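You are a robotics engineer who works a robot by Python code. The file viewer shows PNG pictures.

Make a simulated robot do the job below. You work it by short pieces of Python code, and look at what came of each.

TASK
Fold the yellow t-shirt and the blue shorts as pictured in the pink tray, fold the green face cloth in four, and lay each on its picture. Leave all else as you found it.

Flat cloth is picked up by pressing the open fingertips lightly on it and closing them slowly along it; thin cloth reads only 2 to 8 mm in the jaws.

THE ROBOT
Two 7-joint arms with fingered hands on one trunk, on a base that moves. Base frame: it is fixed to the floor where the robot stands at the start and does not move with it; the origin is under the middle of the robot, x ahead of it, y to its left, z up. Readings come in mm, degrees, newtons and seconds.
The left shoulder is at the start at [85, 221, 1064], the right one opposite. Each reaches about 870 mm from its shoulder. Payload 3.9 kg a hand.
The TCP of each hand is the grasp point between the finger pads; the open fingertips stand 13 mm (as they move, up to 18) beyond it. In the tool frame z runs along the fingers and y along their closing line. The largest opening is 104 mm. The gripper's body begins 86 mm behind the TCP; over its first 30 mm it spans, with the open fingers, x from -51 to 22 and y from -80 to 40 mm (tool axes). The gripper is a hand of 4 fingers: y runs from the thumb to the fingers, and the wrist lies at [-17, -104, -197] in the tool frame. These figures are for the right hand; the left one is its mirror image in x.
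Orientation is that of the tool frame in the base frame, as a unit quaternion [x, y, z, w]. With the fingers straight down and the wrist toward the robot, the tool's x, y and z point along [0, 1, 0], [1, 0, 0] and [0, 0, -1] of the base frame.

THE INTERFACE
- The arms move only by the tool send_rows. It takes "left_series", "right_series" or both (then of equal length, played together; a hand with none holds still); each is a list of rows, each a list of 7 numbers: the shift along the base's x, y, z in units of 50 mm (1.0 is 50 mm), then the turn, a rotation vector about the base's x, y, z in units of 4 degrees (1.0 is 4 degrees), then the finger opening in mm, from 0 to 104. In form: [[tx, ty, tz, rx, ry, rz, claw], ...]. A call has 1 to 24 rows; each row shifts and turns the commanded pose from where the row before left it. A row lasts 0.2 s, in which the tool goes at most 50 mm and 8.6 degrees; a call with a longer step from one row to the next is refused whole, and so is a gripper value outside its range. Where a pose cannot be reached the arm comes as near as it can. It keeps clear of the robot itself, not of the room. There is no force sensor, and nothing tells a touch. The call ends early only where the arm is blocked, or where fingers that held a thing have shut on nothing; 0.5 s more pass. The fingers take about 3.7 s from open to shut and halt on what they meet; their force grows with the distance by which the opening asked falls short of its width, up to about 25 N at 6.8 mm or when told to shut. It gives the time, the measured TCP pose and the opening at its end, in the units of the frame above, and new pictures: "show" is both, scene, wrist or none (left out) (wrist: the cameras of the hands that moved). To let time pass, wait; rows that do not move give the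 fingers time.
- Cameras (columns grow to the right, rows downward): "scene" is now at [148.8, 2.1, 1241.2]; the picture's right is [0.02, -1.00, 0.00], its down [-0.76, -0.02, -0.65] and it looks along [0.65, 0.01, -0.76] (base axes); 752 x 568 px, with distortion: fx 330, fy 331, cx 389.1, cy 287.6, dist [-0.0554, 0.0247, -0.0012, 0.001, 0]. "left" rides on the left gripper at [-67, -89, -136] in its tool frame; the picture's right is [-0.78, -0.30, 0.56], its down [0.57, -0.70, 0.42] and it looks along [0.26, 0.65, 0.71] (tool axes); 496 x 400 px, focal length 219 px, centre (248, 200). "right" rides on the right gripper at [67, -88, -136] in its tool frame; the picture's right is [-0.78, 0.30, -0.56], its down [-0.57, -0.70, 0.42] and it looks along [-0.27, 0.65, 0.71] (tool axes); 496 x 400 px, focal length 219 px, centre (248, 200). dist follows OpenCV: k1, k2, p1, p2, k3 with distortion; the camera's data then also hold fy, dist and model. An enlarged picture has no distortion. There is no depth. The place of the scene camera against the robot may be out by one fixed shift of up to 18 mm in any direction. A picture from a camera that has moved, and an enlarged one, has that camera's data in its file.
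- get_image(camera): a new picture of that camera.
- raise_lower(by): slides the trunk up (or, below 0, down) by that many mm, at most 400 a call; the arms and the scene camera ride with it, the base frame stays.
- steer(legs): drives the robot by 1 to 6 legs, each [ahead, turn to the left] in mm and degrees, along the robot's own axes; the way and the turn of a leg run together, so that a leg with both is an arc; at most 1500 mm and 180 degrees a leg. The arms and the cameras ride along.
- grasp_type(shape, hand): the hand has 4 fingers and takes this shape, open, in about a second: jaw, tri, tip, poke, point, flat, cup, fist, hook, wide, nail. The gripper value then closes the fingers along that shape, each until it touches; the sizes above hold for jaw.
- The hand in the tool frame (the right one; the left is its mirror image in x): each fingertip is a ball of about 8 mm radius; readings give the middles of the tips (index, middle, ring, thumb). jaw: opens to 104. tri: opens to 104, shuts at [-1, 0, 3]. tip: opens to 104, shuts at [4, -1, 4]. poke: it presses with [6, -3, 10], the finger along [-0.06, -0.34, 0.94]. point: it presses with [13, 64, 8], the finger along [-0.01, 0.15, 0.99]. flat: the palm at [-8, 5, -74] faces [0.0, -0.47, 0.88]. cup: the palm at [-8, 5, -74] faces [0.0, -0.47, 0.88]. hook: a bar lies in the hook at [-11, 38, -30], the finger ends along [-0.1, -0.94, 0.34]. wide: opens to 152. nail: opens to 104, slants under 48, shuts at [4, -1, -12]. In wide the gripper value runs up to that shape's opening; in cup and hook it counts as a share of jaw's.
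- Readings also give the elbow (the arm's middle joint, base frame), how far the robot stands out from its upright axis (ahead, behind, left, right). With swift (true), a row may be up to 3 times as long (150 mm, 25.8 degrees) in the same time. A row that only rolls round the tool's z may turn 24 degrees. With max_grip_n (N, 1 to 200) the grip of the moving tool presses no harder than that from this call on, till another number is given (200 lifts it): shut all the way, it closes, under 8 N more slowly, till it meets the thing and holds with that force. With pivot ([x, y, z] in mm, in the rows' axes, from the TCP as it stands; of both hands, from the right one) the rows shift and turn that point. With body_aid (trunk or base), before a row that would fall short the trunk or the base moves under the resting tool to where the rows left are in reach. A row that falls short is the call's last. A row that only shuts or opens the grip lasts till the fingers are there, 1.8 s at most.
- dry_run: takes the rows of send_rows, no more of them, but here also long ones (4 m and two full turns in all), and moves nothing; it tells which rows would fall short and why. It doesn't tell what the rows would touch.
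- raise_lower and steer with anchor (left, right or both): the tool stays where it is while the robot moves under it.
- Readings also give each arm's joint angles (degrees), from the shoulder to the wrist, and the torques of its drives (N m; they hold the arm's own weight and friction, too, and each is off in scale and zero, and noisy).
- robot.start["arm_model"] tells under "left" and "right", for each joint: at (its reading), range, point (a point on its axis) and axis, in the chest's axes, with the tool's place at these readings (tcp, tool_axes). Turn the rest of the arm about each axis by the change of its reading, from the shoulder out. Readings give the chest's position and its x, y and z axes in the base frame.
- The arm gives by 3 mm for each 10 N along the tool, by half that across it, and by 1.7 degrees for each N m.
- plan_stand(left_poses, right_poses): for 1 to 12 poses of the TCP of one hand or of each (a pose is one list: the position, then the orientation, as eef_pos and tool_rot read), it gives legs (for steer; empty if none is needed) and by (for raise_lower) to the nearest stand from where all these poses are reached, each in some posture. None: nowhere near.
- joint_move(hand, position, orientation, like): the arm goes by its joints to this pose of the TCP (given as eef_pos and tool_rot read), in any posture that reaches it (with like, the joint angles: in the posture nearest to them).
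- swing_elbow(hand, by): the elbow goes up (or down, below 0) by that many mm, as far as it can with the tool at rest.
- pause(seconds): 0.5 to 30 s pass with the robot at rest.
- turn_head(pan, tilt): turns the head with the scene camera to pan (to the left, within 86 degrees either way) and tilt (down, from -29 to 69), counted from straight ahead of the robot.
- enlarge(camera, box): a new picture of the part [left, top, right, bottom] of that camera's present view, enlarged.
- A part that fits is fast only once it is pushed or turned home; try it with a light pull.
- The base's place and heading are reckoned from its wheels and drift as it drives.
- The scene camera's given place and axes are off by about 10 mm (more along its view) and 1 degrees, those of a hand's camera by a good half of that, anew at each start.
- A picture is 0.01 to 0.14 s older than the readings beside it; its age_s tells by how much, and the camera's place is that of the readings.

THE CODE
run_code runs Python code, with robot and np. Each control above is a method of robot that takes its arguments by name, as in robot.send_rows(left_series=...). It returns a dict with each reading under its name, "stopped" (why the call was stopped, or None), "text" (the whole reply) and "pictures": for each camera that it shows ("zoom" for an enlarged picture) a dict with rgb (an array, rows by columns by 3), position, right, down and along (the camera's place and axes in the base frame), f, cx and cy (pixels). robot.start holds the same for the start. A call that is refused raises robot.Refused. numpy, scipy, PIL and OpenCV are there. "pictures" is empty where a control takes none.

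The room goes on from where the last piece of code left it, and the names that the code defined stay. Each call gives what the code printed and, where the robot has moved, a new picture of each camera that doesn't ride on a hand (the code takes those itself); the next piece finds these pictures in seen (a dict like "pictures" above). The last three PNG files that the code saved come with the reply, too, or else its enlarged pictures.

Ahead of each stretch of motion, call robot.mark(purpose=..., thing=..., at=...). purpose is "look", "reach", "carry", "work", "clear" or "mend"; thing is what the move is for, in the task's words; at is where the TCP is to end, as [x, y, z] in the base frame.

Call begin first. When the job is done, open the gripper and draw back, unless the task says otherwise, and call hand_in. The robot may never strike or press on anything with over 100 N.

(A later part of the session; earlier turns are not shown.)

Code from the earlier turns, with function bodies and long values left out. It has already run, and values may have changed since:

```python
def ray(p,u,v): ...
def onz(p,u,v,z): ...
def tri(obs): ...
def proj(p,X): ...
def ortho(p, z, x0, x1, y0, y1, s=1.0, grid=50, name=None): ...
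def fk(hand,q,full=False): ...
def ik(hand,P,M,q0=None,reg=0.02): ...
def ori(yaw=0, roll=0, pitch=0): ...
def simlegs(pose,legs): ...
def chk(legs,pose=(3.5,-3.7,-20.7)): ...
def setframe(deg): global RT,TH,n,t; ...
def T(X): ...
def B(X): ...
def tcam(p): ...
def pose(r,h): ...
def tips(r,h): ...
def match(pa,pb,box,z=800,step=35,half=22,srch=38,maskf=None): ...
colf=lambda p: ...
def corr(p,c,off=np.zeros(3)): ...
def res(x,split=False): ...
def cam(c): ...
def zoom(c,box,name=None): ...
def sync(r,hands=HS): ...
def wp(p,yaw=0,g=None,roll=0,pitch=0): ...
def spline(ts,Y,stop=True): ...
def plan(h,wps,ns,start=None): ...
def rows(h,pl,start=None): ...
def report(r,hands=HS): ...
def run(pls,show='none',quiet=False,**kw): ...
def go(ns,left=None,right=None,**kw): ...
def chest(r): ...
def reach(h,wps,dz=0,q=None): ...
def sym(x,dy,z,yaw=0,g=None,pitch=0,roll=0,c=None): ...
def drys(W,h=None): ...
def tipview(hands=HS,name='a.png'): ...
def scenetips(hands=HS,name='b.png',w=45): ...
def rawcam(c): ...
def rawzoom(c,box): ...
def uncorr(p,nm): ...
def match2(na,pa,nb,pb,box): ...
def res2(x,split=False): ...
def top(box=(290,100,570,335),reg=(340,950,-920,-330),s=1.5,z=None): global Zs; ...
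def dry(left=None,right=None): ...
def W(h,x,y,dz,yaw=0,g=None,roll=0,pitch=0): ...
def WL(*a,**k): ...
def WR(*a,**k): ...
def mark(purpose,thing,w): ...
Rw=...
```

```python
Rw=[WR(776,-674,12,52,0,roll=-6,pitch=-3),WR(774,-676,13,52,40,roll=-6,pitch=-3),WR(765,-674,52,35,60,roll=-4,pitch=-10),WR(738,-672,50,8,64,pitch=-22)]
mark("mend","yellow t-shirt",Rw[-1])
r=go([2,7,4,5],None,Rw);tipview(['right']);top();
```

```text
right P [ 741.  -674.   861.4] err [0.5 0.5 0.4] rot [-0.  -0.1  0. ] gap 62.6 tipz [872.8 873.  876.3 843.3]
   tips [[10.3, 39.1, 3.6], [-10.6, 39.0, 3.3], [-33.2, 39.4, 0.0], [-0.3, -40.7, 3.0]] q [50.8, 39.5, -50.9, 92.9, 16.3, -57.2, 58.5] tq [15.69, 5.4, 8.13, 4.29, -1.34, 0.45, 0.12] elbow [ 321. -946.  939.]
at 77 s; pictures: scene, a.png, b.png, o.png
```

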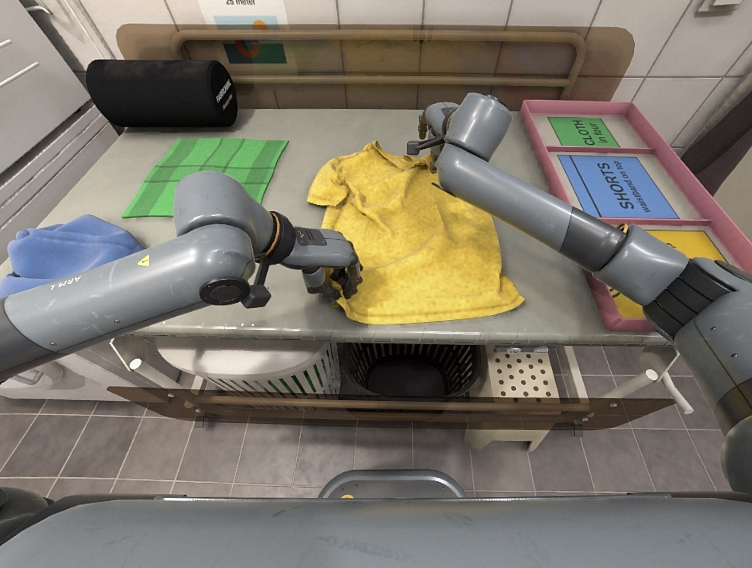

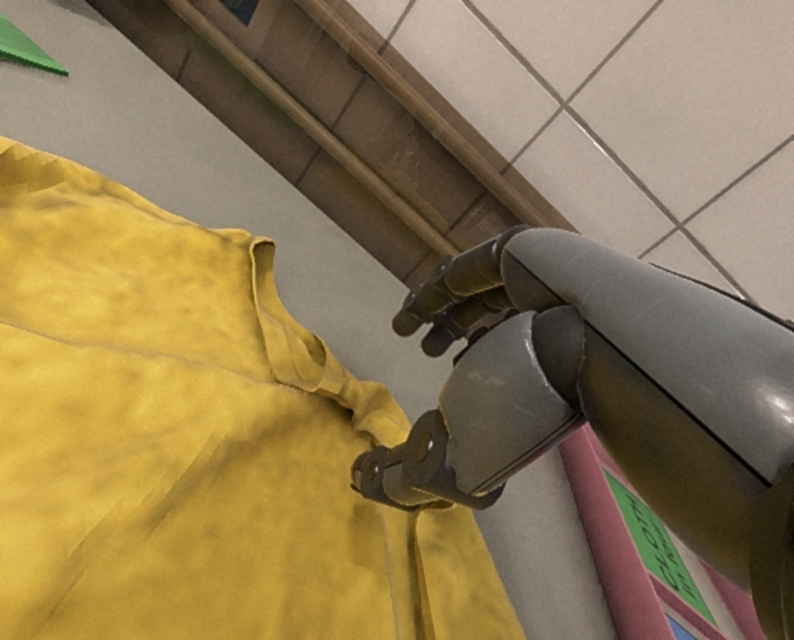

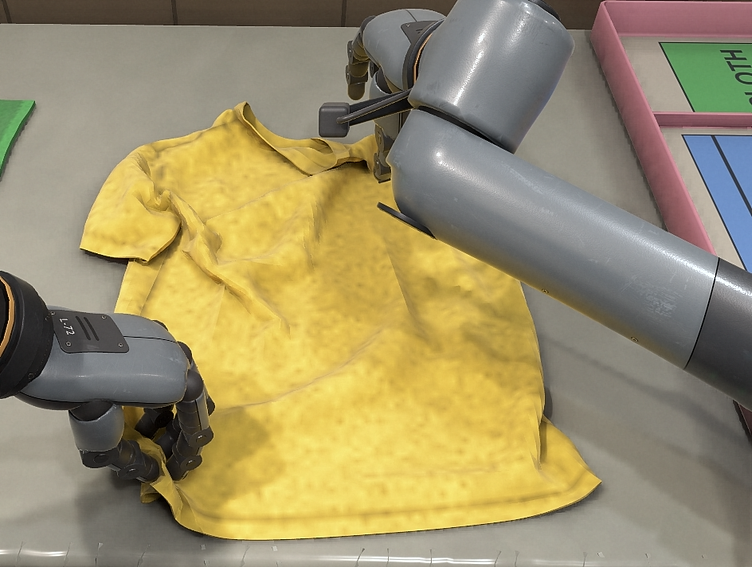

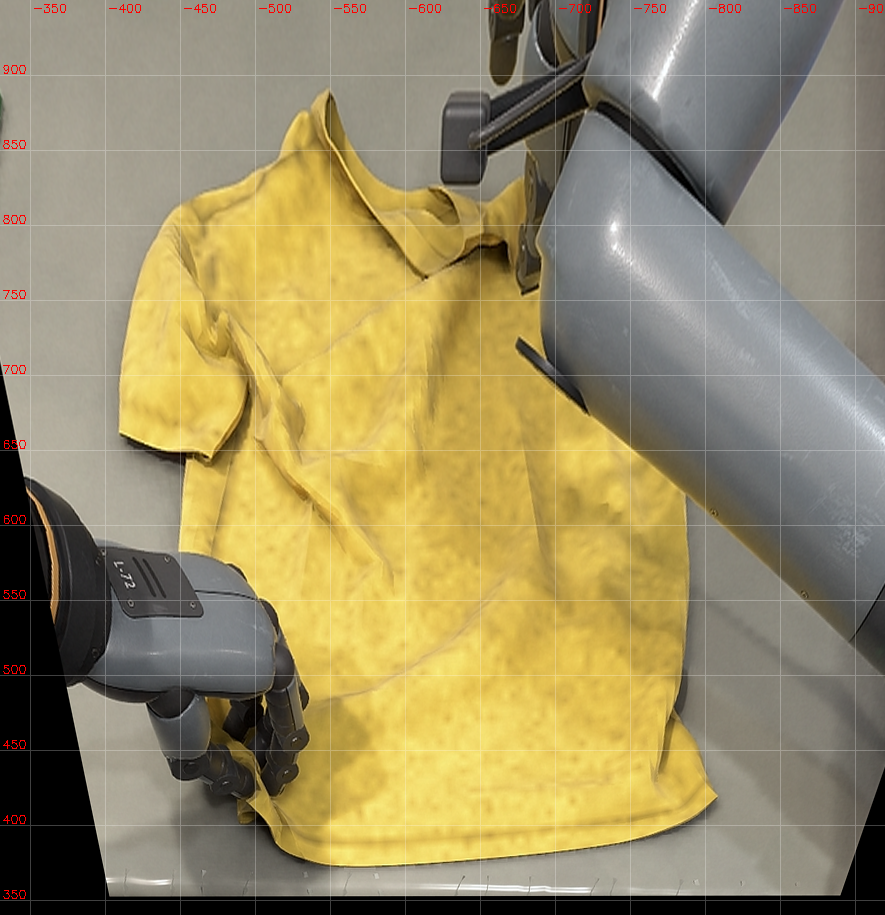

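```python
Rw=[WR(765,-668,16,4,64,pitch=-22),WR(835,-672,16,4,64,pitch=-23)]
mark("work","yellow t-shirt",Rw[-1])
r=go([3,4],None,Rw);tipview(['right']);top();
```

```text
right P [ 837.4 -674.9  827.4] err [-0.1 -0.4  0.4] rot [-0.1  0.2  0.1] gap 62.7 tipz [839.2 839.2 842.7 808.5]
   tips [[10.3, 39.1, 3.6], [-11.5, 40.1, 4.1], [-33.2, 39.4, 0.0], [-0.1, -40.9, 3.3]] q [60.7, 25.2, -53.7, 58.7, 15.7, -43.2, 56.8] tq [18.23, 6.43, 6.54, 4.86, -1.32, 0.43, 0.24] elbow [ 358. -866.  952.]
at 80 s; pictures: scene, a.png, b.png, o.png
```

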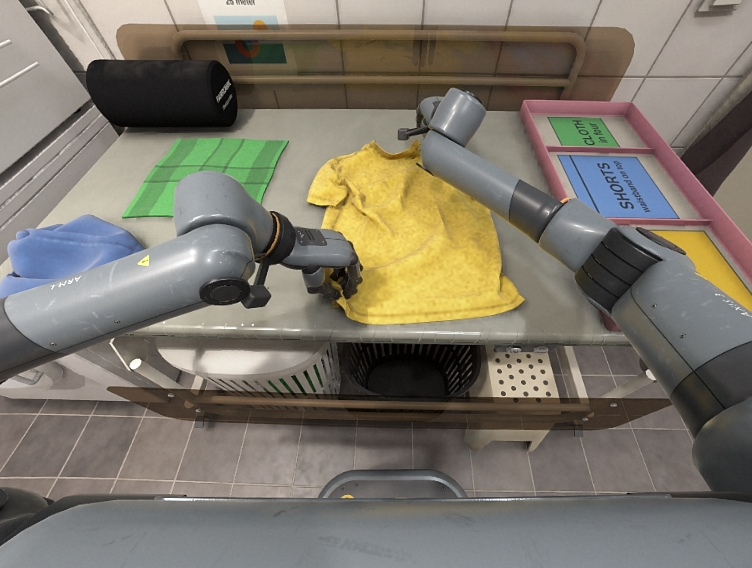

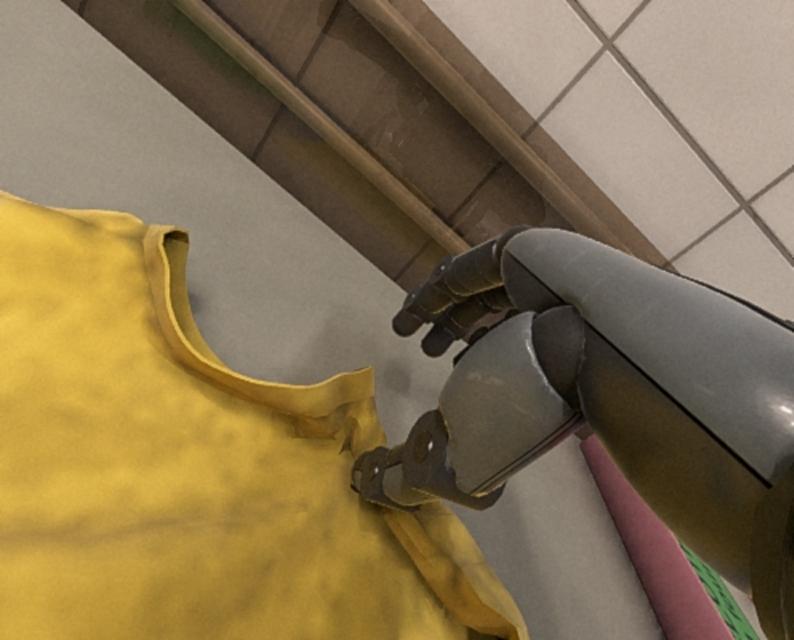

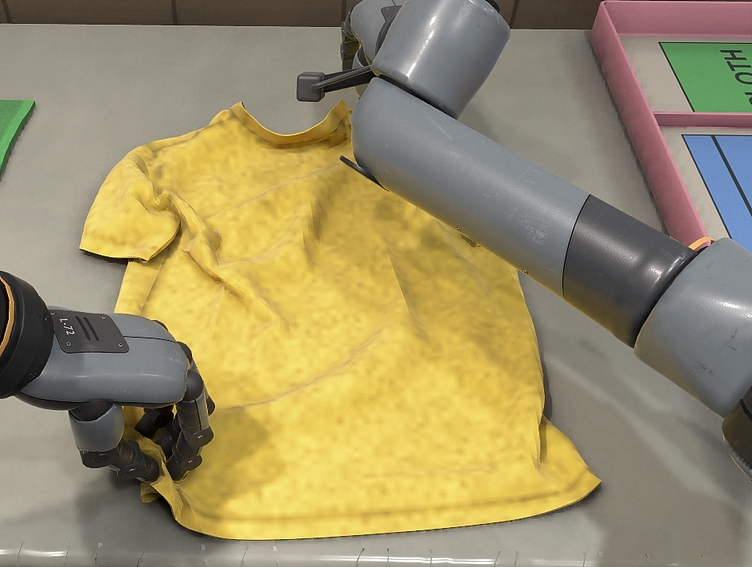

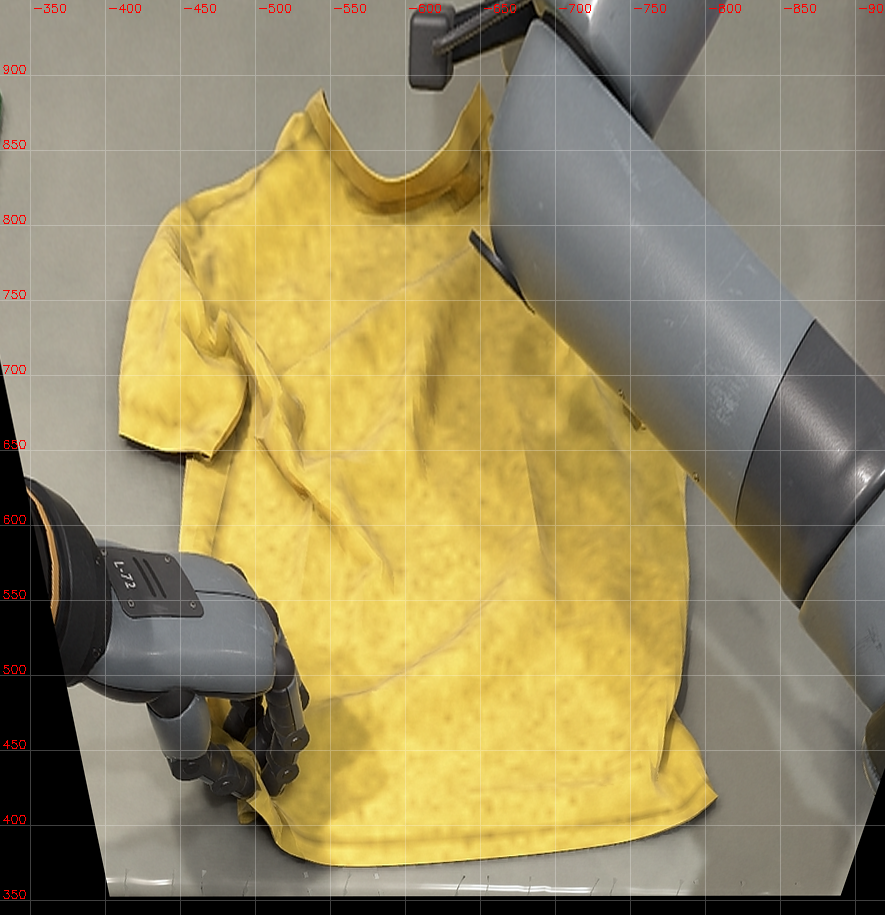

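```python
Rw=[WR(870,-682,17,2,64,pitch=-26),WR(902,-696,19,2,64,pitch=-30),WR(895,-705,70,4,64,pitch=-30),WR(790,-740,130,20,60,pitch=-12)]
mark("work","yellow t-shirt",Rw[1])
if dry(None,Rw): r=go([2,3,3,5],None,Rw,quiet=True);tipview(['right']);top();
```

```text
every row is in reach
at 83 s; pictures: scene, a.png, b.png, o.png
```

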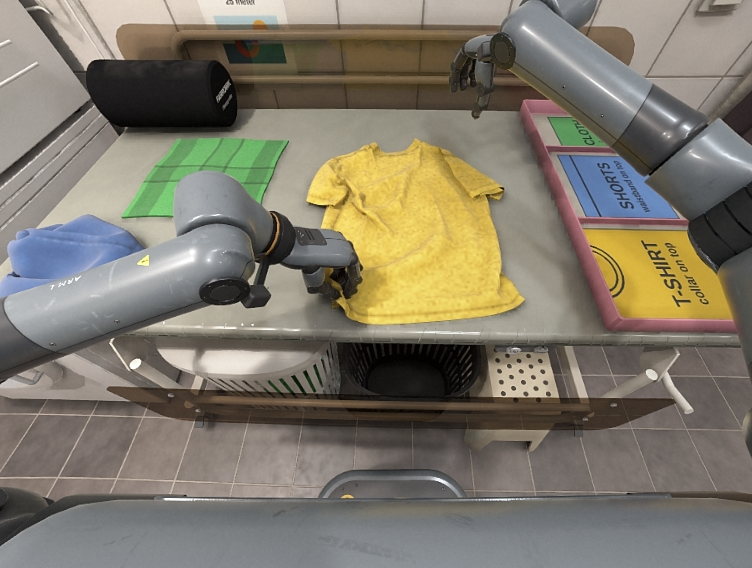

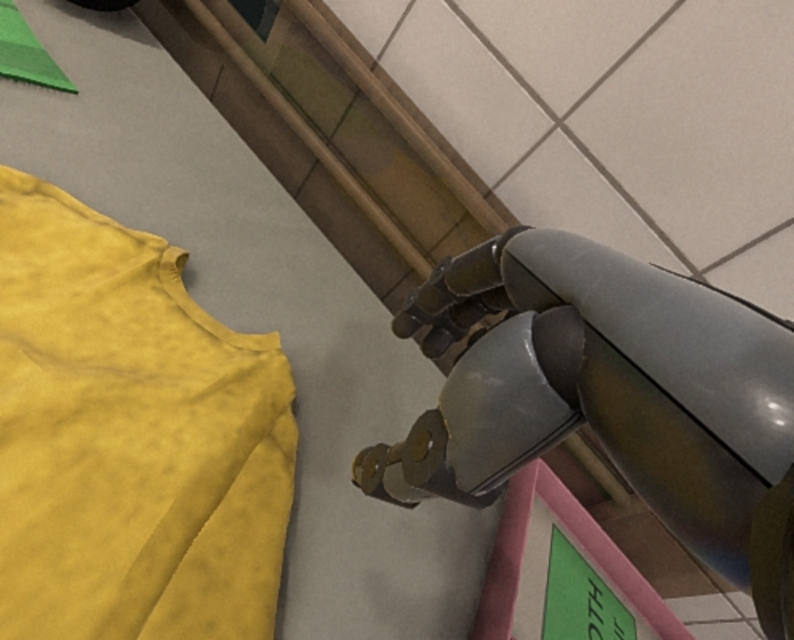

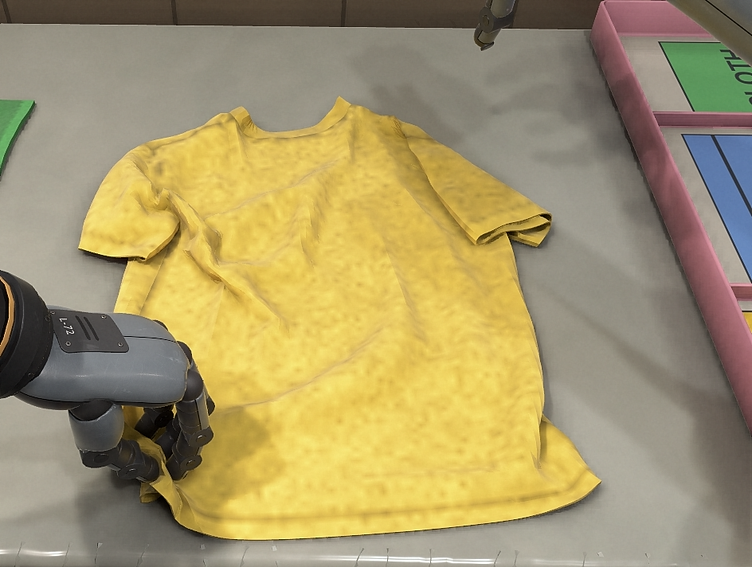

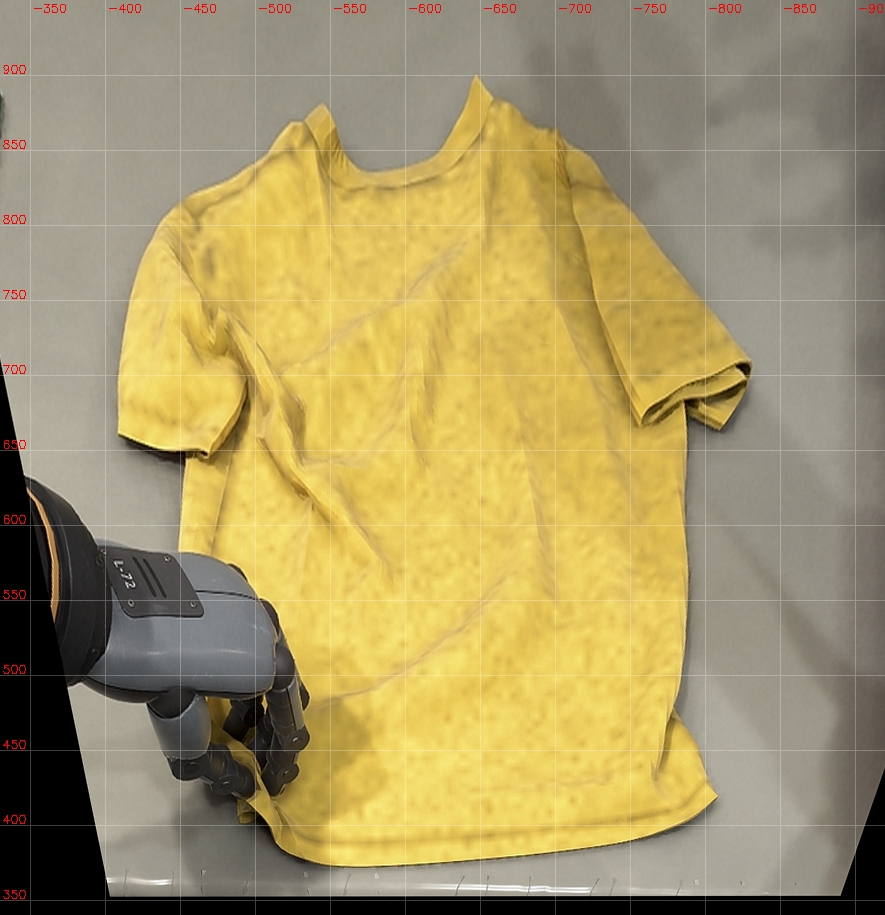

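```python
Rw=[WR(716,-448,45,36,54,pitch=-3),WR(716,-446,2,36,54,pitch=-2)]
mark("reach","yellow t-shirt",Rw[-1])
if dry(None,Rw): r=go([10,4],None,Rw);tipview(['right']);top();
```

```text
every row is in reach
right P [ 718.7 -448.7  813. ] err [ 0.2 -0.2  0. ] rot [-0.   0.2 -0.1] gap 54.5 tipz [810.2 810.  813.4 809.7]
   tips [[9.7, 35.1, 3.9], [-10.9, 35.1, 4.1], [-32.9, 35.1, 0.6], [-0.4, -36.5, 2.2]] q [77.0, 8.9, -64.0, 52.6, 56.5, -53.0, 25.5] tq [17.84, 5.19, 6.28, 3.24, -1.2, 0.54, 0.21] elbow [ 376. -761. 1005.]
at 86 s; pictures: scene, a.png, b.png, o.png
```

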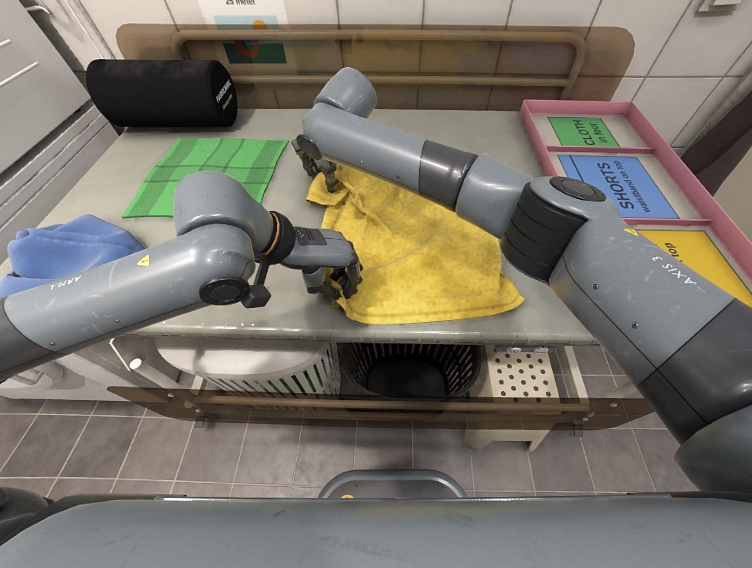

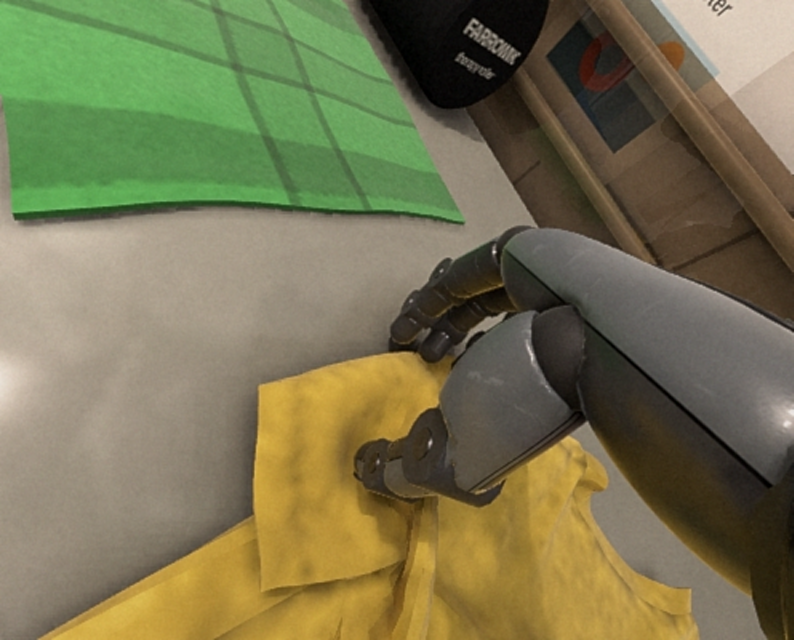

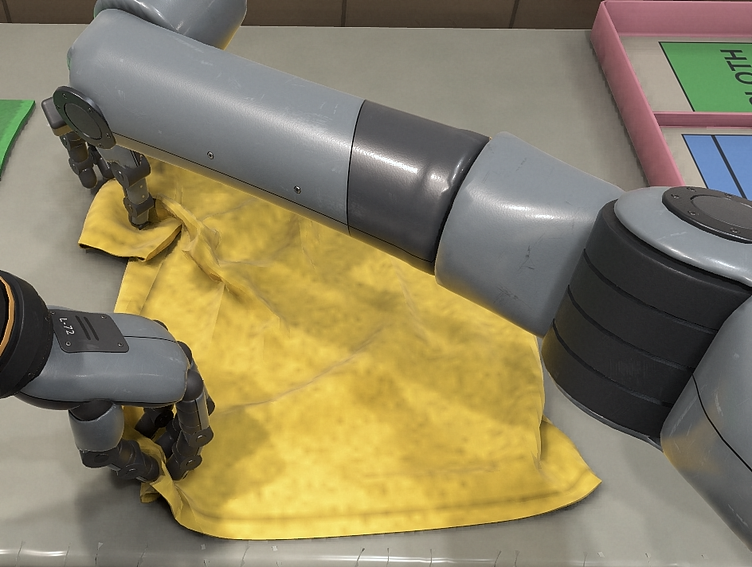

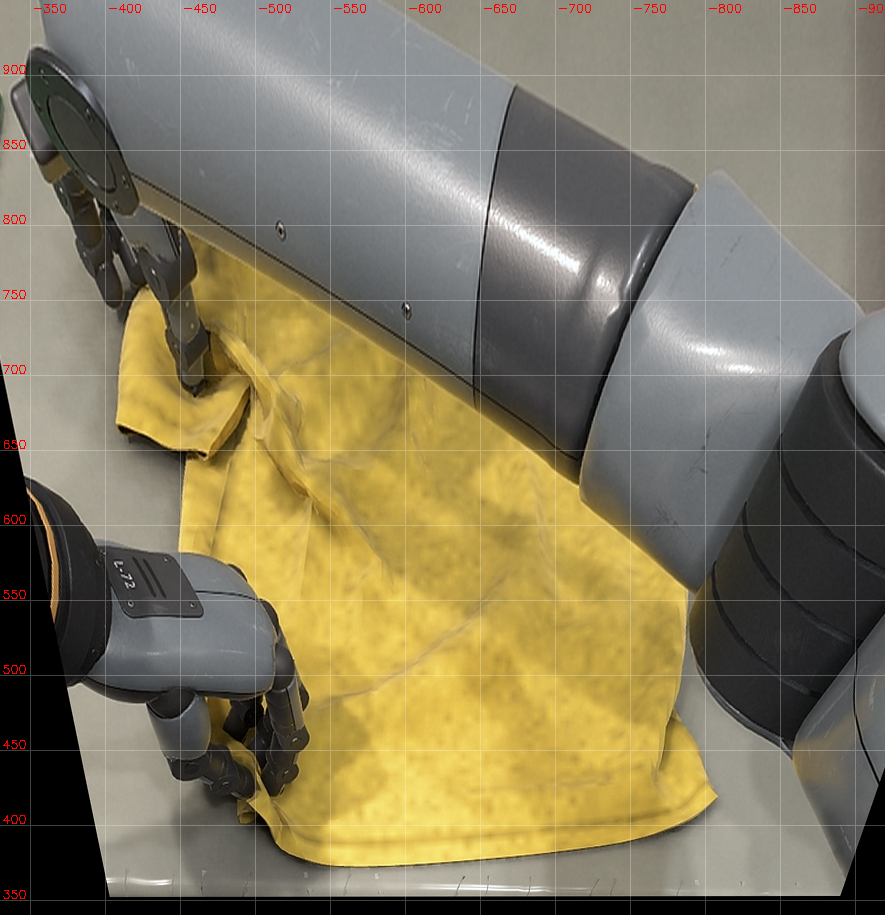

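```python
Rw=[WR(716,-448,-3.5,36,52,pitch=-1),WR(716,-448,-3.5,36,0,pitch=-1),WR(716,-448,-3.5,36,0,pitch=-1)]
mark("work","yellow t-shirt",WR(712,-560,14))
r=go([1,12,3],None,Rw)
r=go([4],[WL(422,-512,38,-60,0)],[WR(713,-480,55,36,0)])
tipview();top();
```

```text
right P [ 718.6 -450.   807.9] err [0.1 0.5 0.4] rot [-0.  -0.2 -0. ] gap 8.1 tipz [805.6 805.4 807.2 807.9]
   tips [[7.5, 10.2, 2.5], [-10.3, 11.0, 2.7], [-29.4, 6.8, 0.9], [0.4, -4.5, -0.1]] q [77.1, 8.4, -64.1, 51.5, 56.9, -53.2, 24.8] tq [17.74, 4.76, 5.98, 2.7, -1.07, 0.39, 0.14] elbow [ 375. -759. 1004.]
left P [ 429.3 -512.2  853.8] err [ 0.3 -0.2 -0.2] rot [ 0.2  0.  -0.2] gap 8.8 tipz [849.4 850.9 853.2 853.5]
   tips [[-7.5, 13.5, 4.3], [10.8, 13.0, 2.9], [29.5, 7.9, 0.6], [-1.5, -4.4, 0.3]] q [27.5, 62.3, -29.9, 143.6, 67.5, -71.4, 11.7] tq [9.71, 6.41, 5.31, 1.64, -1.21, 0.64, -0.06] elbow [ 205. -133.  948.]
right P [ 715.7 -483.   865.9] err [ 0.2 -0.5 -0.1] rot [ 0.1  0.2 -0.1] gap 7.0 tipz [863.4 863.1 865.1 866. ]
   tips [[7.5, 10.2, 2.5], [-10.3, 11.0, 2.7], [-29.9, 6.5, 0.7], [0.4, -4.5, -0.1]] q [78.4, 16.4, -60.2, 61.6, 59.7, -61.1, 24.6] tq [18.58, 5.0, 7.38, 2.76, -1.06, 0.41, 0.11] elbow [ 384. -796. 1024.]
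at 92 s; pictures: scene, a.png, b.png, o.png
```

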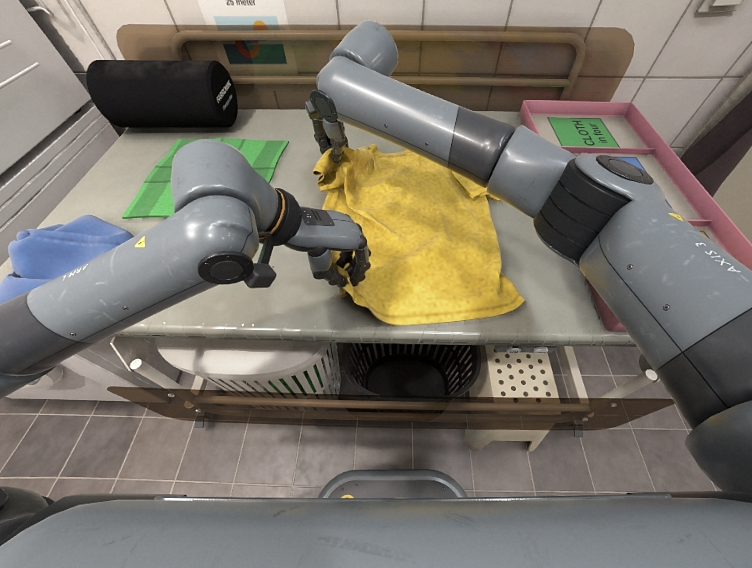

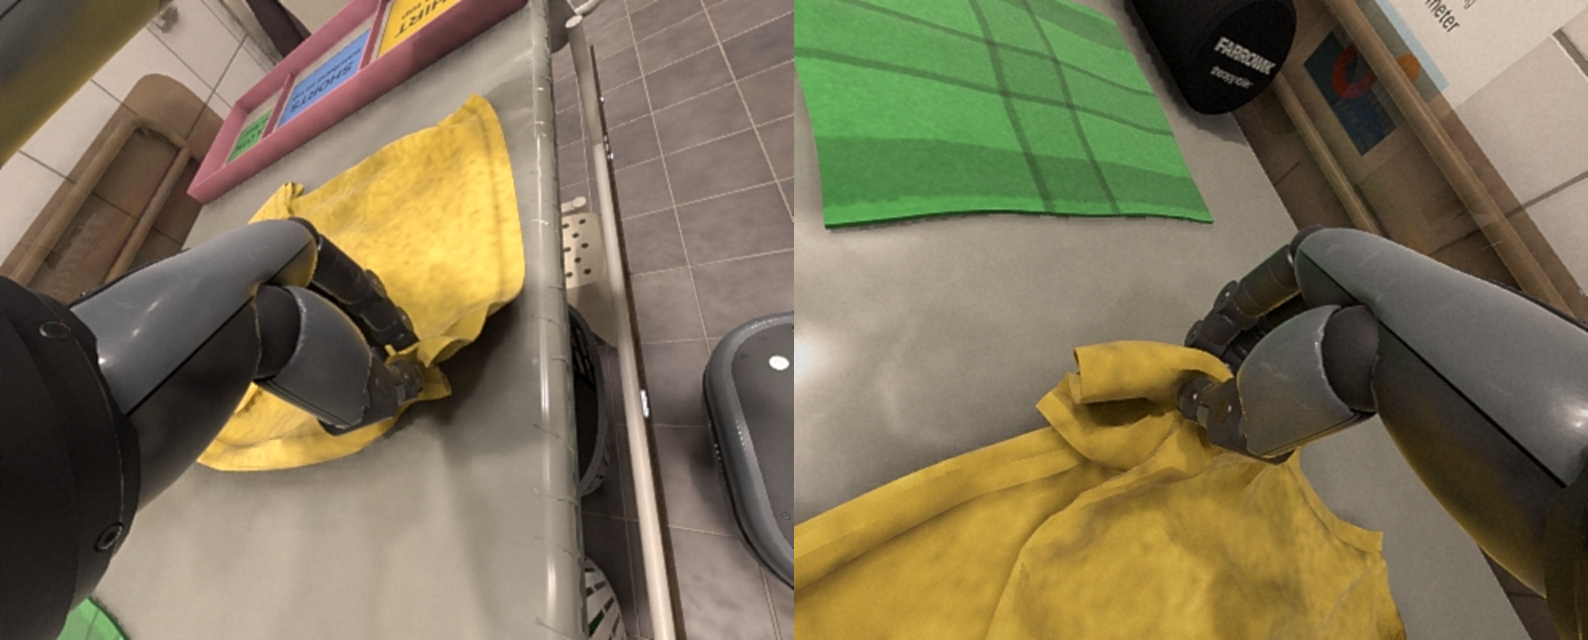

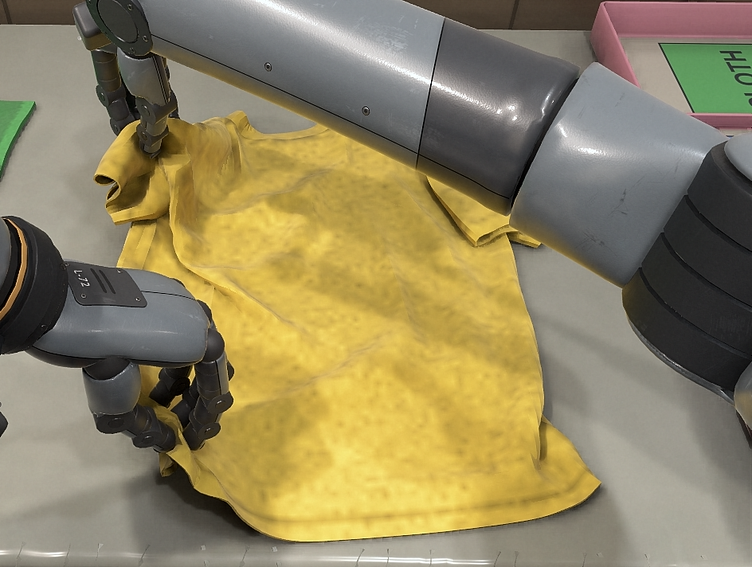

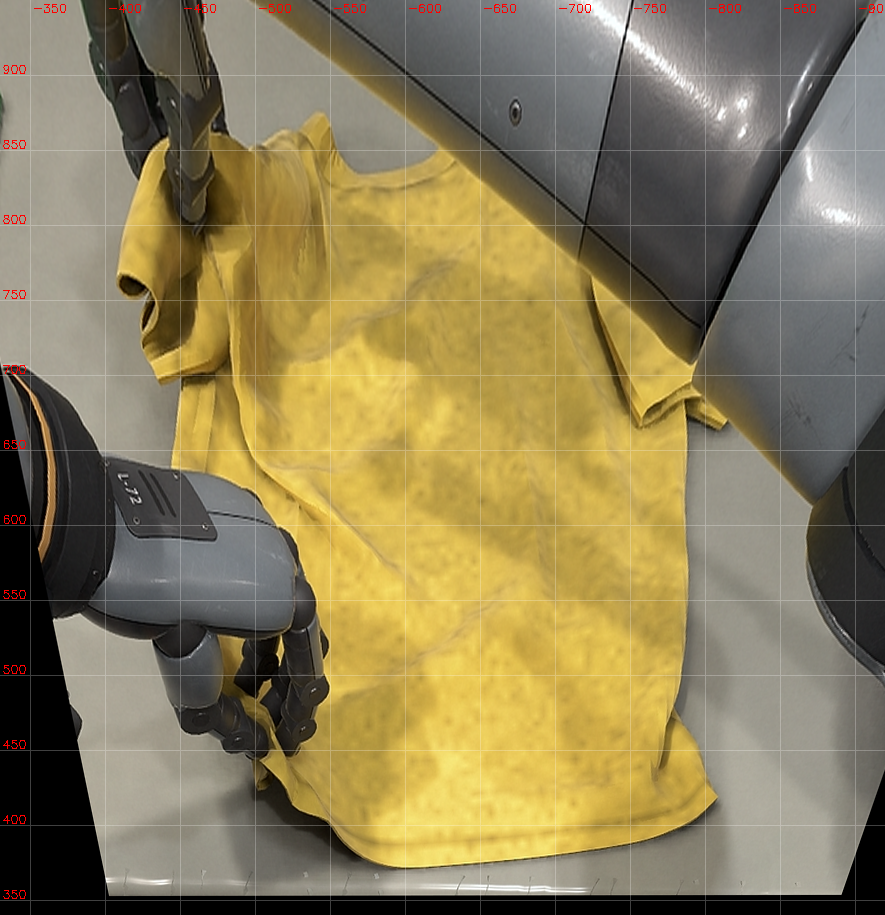

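```python
r=go([2,3],[WL(424,-535,46,-60,0),WL(424,-572,32,-60,0)],[WR(711,-520,68,36,0),WR(708,-572,45,36,0)],quiet=True)
tipview();top();
```

```text
at 93 s; pictures: scene, a.png, b.png, o.png
```

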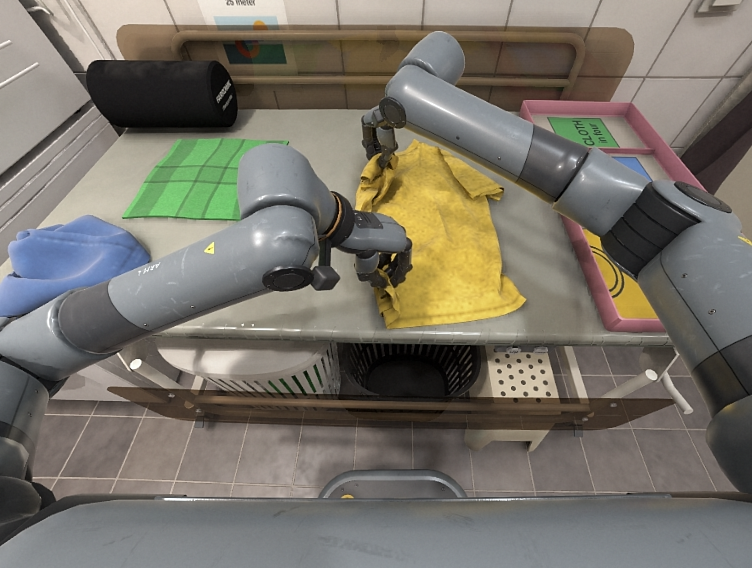

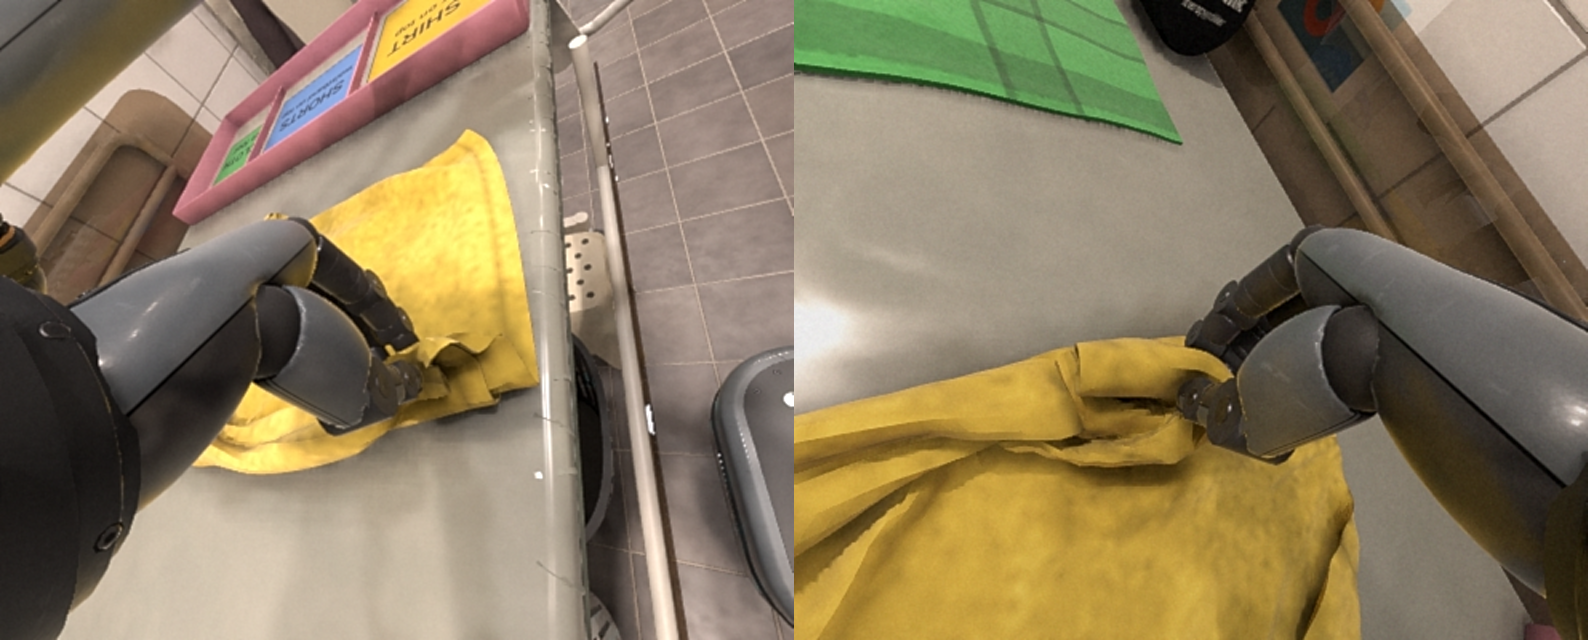

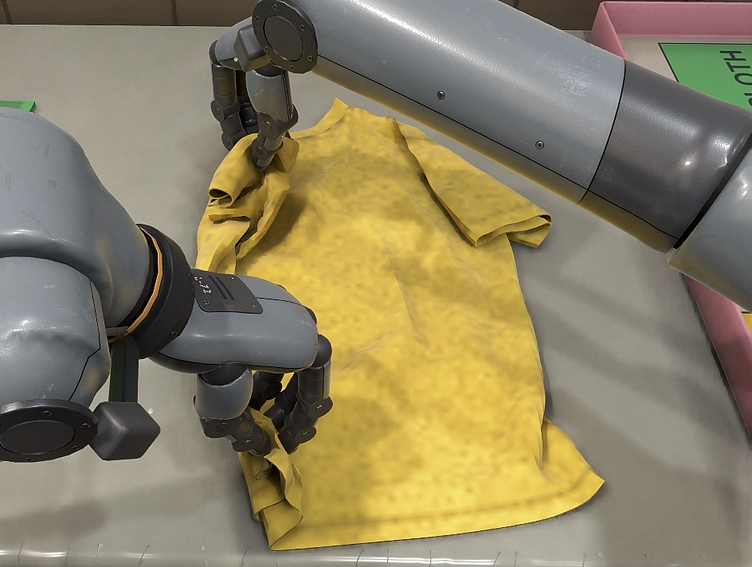

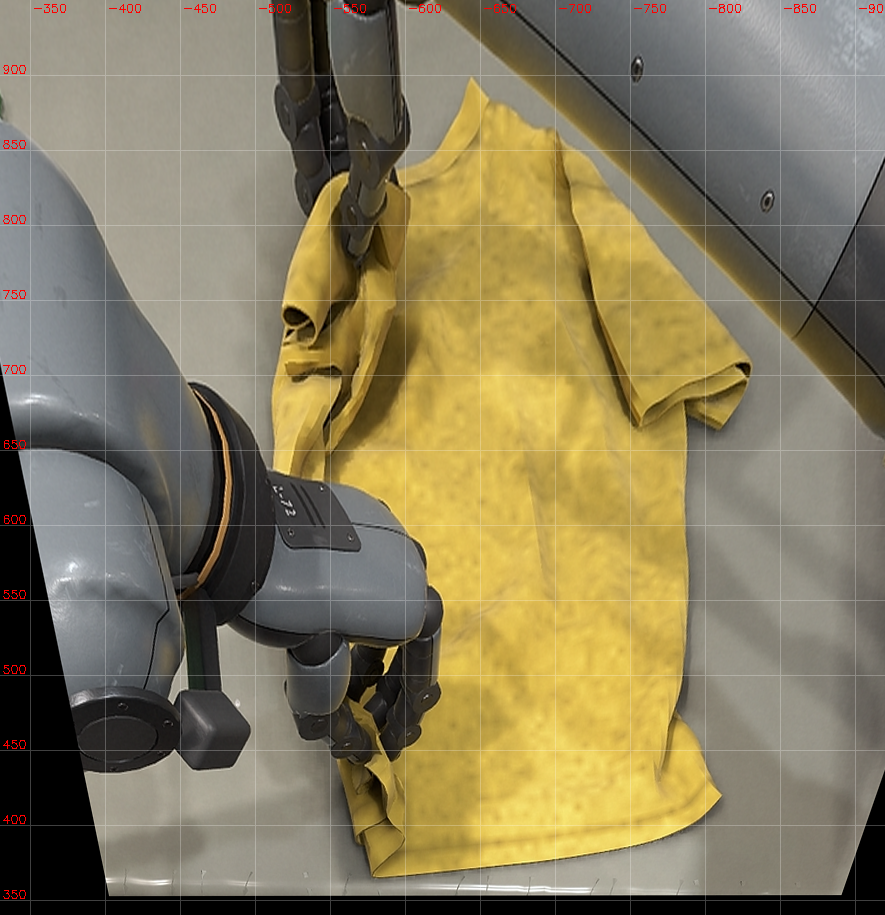

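```python
Lw=[WL(424,-556,10,-60,0),WL(424,-560,11,-60,30,pitch=-4),WL(428,-596,16,-60,44,pitch=-10),WL(450,-600,70,-55,50,pitch=-10),WL(520,-480,110,-40,54,pitch=-4)]
Rw=[WR(708,-574,13,36,0),WR(708,-578,13,36,30),WR(702,-612,18,36,46),WR(690,-650,75,40,50),WR(600,-800,110,50,54)]
mark("work","yellow t-shirt",Rw[2])
if dry(Lw,Rw): r=go([3,6,3,3,6],Lw,Rw,quiet=True);tipview();top();
```

```text
every row is in reach
at 98 s; pictures: scene, a.png, b.png, o.png
```

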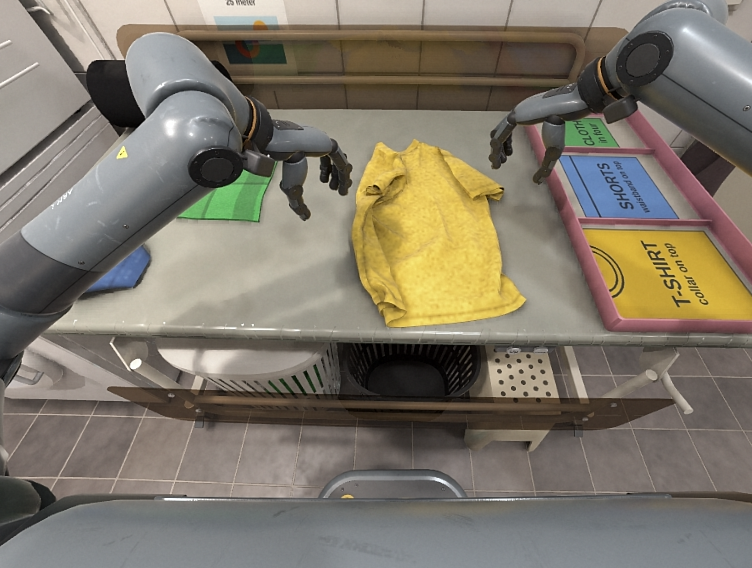

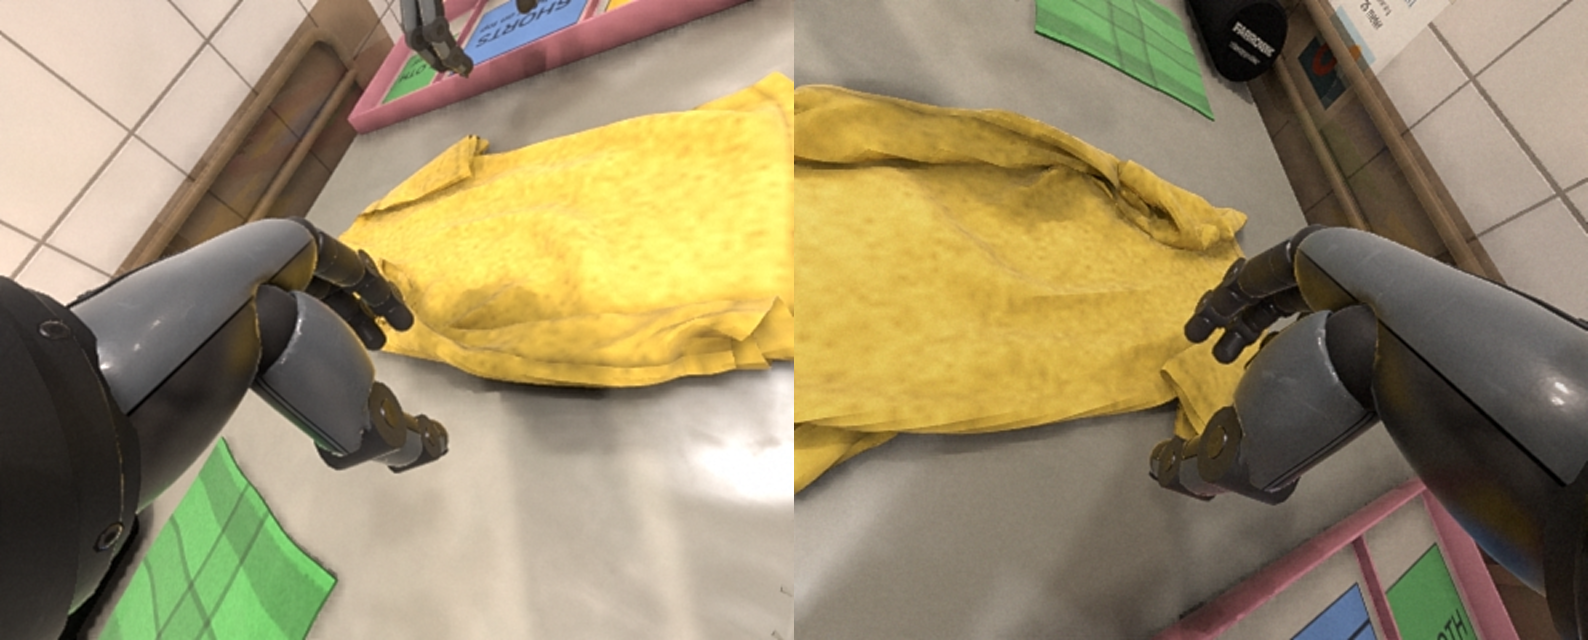

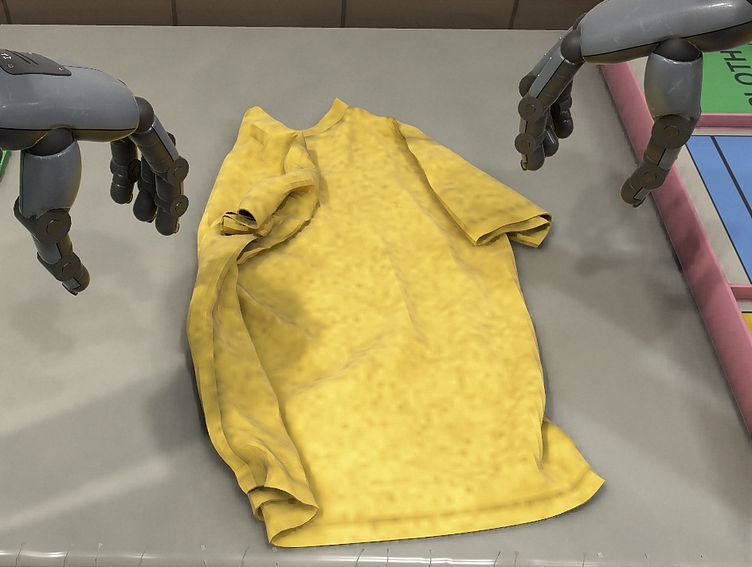

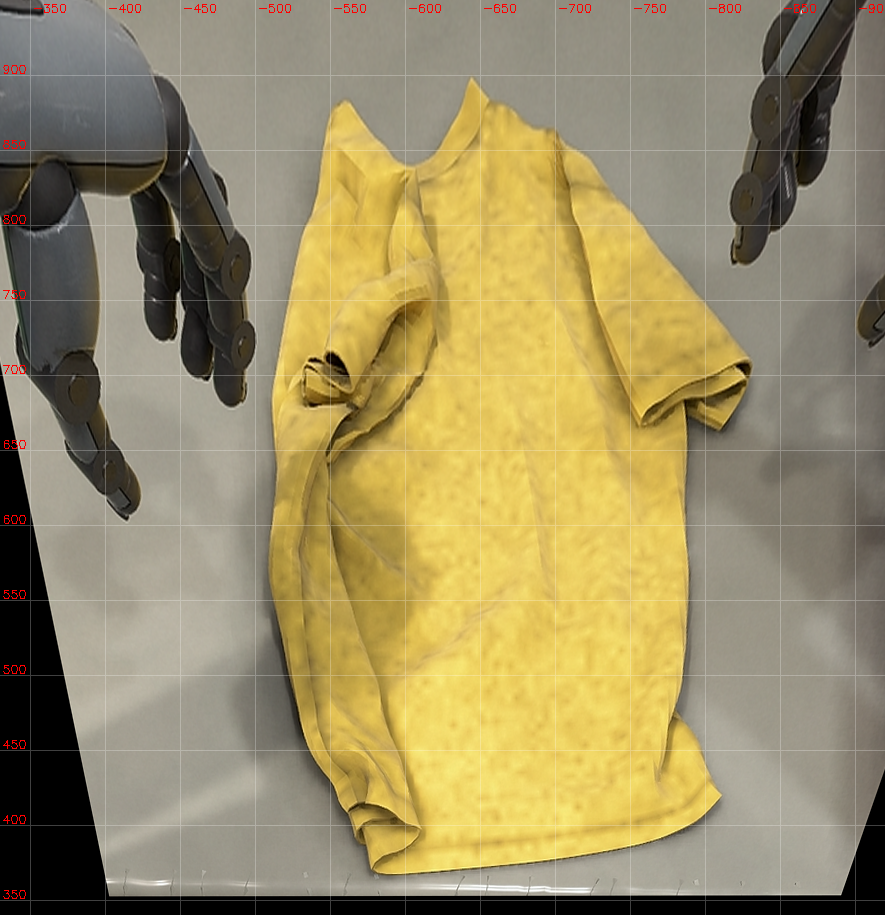

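```python
Lw=[WL(470,-740,70,-78,42),WL(455,-783,28,-85,42,pitch=1),WL(455,-783,-4,-85,42,pitch=1)]
Rw=[WR(680,-806,70,80,46,pitch=-4),WR(690,-806,28,85,46,pitch=-5),WR(690,-806,-3,85,46,pitch=-5)]
mark("reach","yellow t-shirt",Rw[-1])
if dry(Lw+[WL(455,-760,45,-85),WL(455,-712,12,-85)],Rw+[WR(692,-720,70,80),WR(695,-645,15,75)]): r=go([8,3,3],Lw,Rw);tipview();top();
```

```text
every row is in reach
left P [ 461.4 -783.4  814.6] err [-0.6 -0.4  2.6] rot [ 0.1 -0.2  0.4] gap 41.9 tipz [809.4 809.8 813.8 812.2]
   tips [[-8.6, 27.6, 4.6], [11.3, 28.5, 4.3], [31.9, 28.4, 0.4], [0.2, -28.9, 3.0]] q [60.7, 17.7, -59.7, 101.4, 63.6, -68.7, 0.5] tq [13.85, 0.29, 4.25, 2.26, -0.76, 0.17, -0.09] elbow [ 353. -358.  939.]
right P [ 692.5 -808.6  810.2] err [-0.  -0.1  2.2] rot [0.1 0.  0.1] gap 45.8 tipz [808.8 809.3 811.9 804.6]
   tips [[9.8, 30.8, 4.1], [-11.2, 30.4, 3.6], [-32.4, 30.5, 1.0], [0.4, -30.8, 2.9]] q [62.1, 42.0, -37.2, 52.7, 101.6, -83.7, -70.2] tq [16.33, 8.4, 4.69, 4.02, -0.03, 0.02, 0.15] elbow [ 347. -945.  999.]
at 101 s; pictures: scene, a.png, b.png, o.png
```

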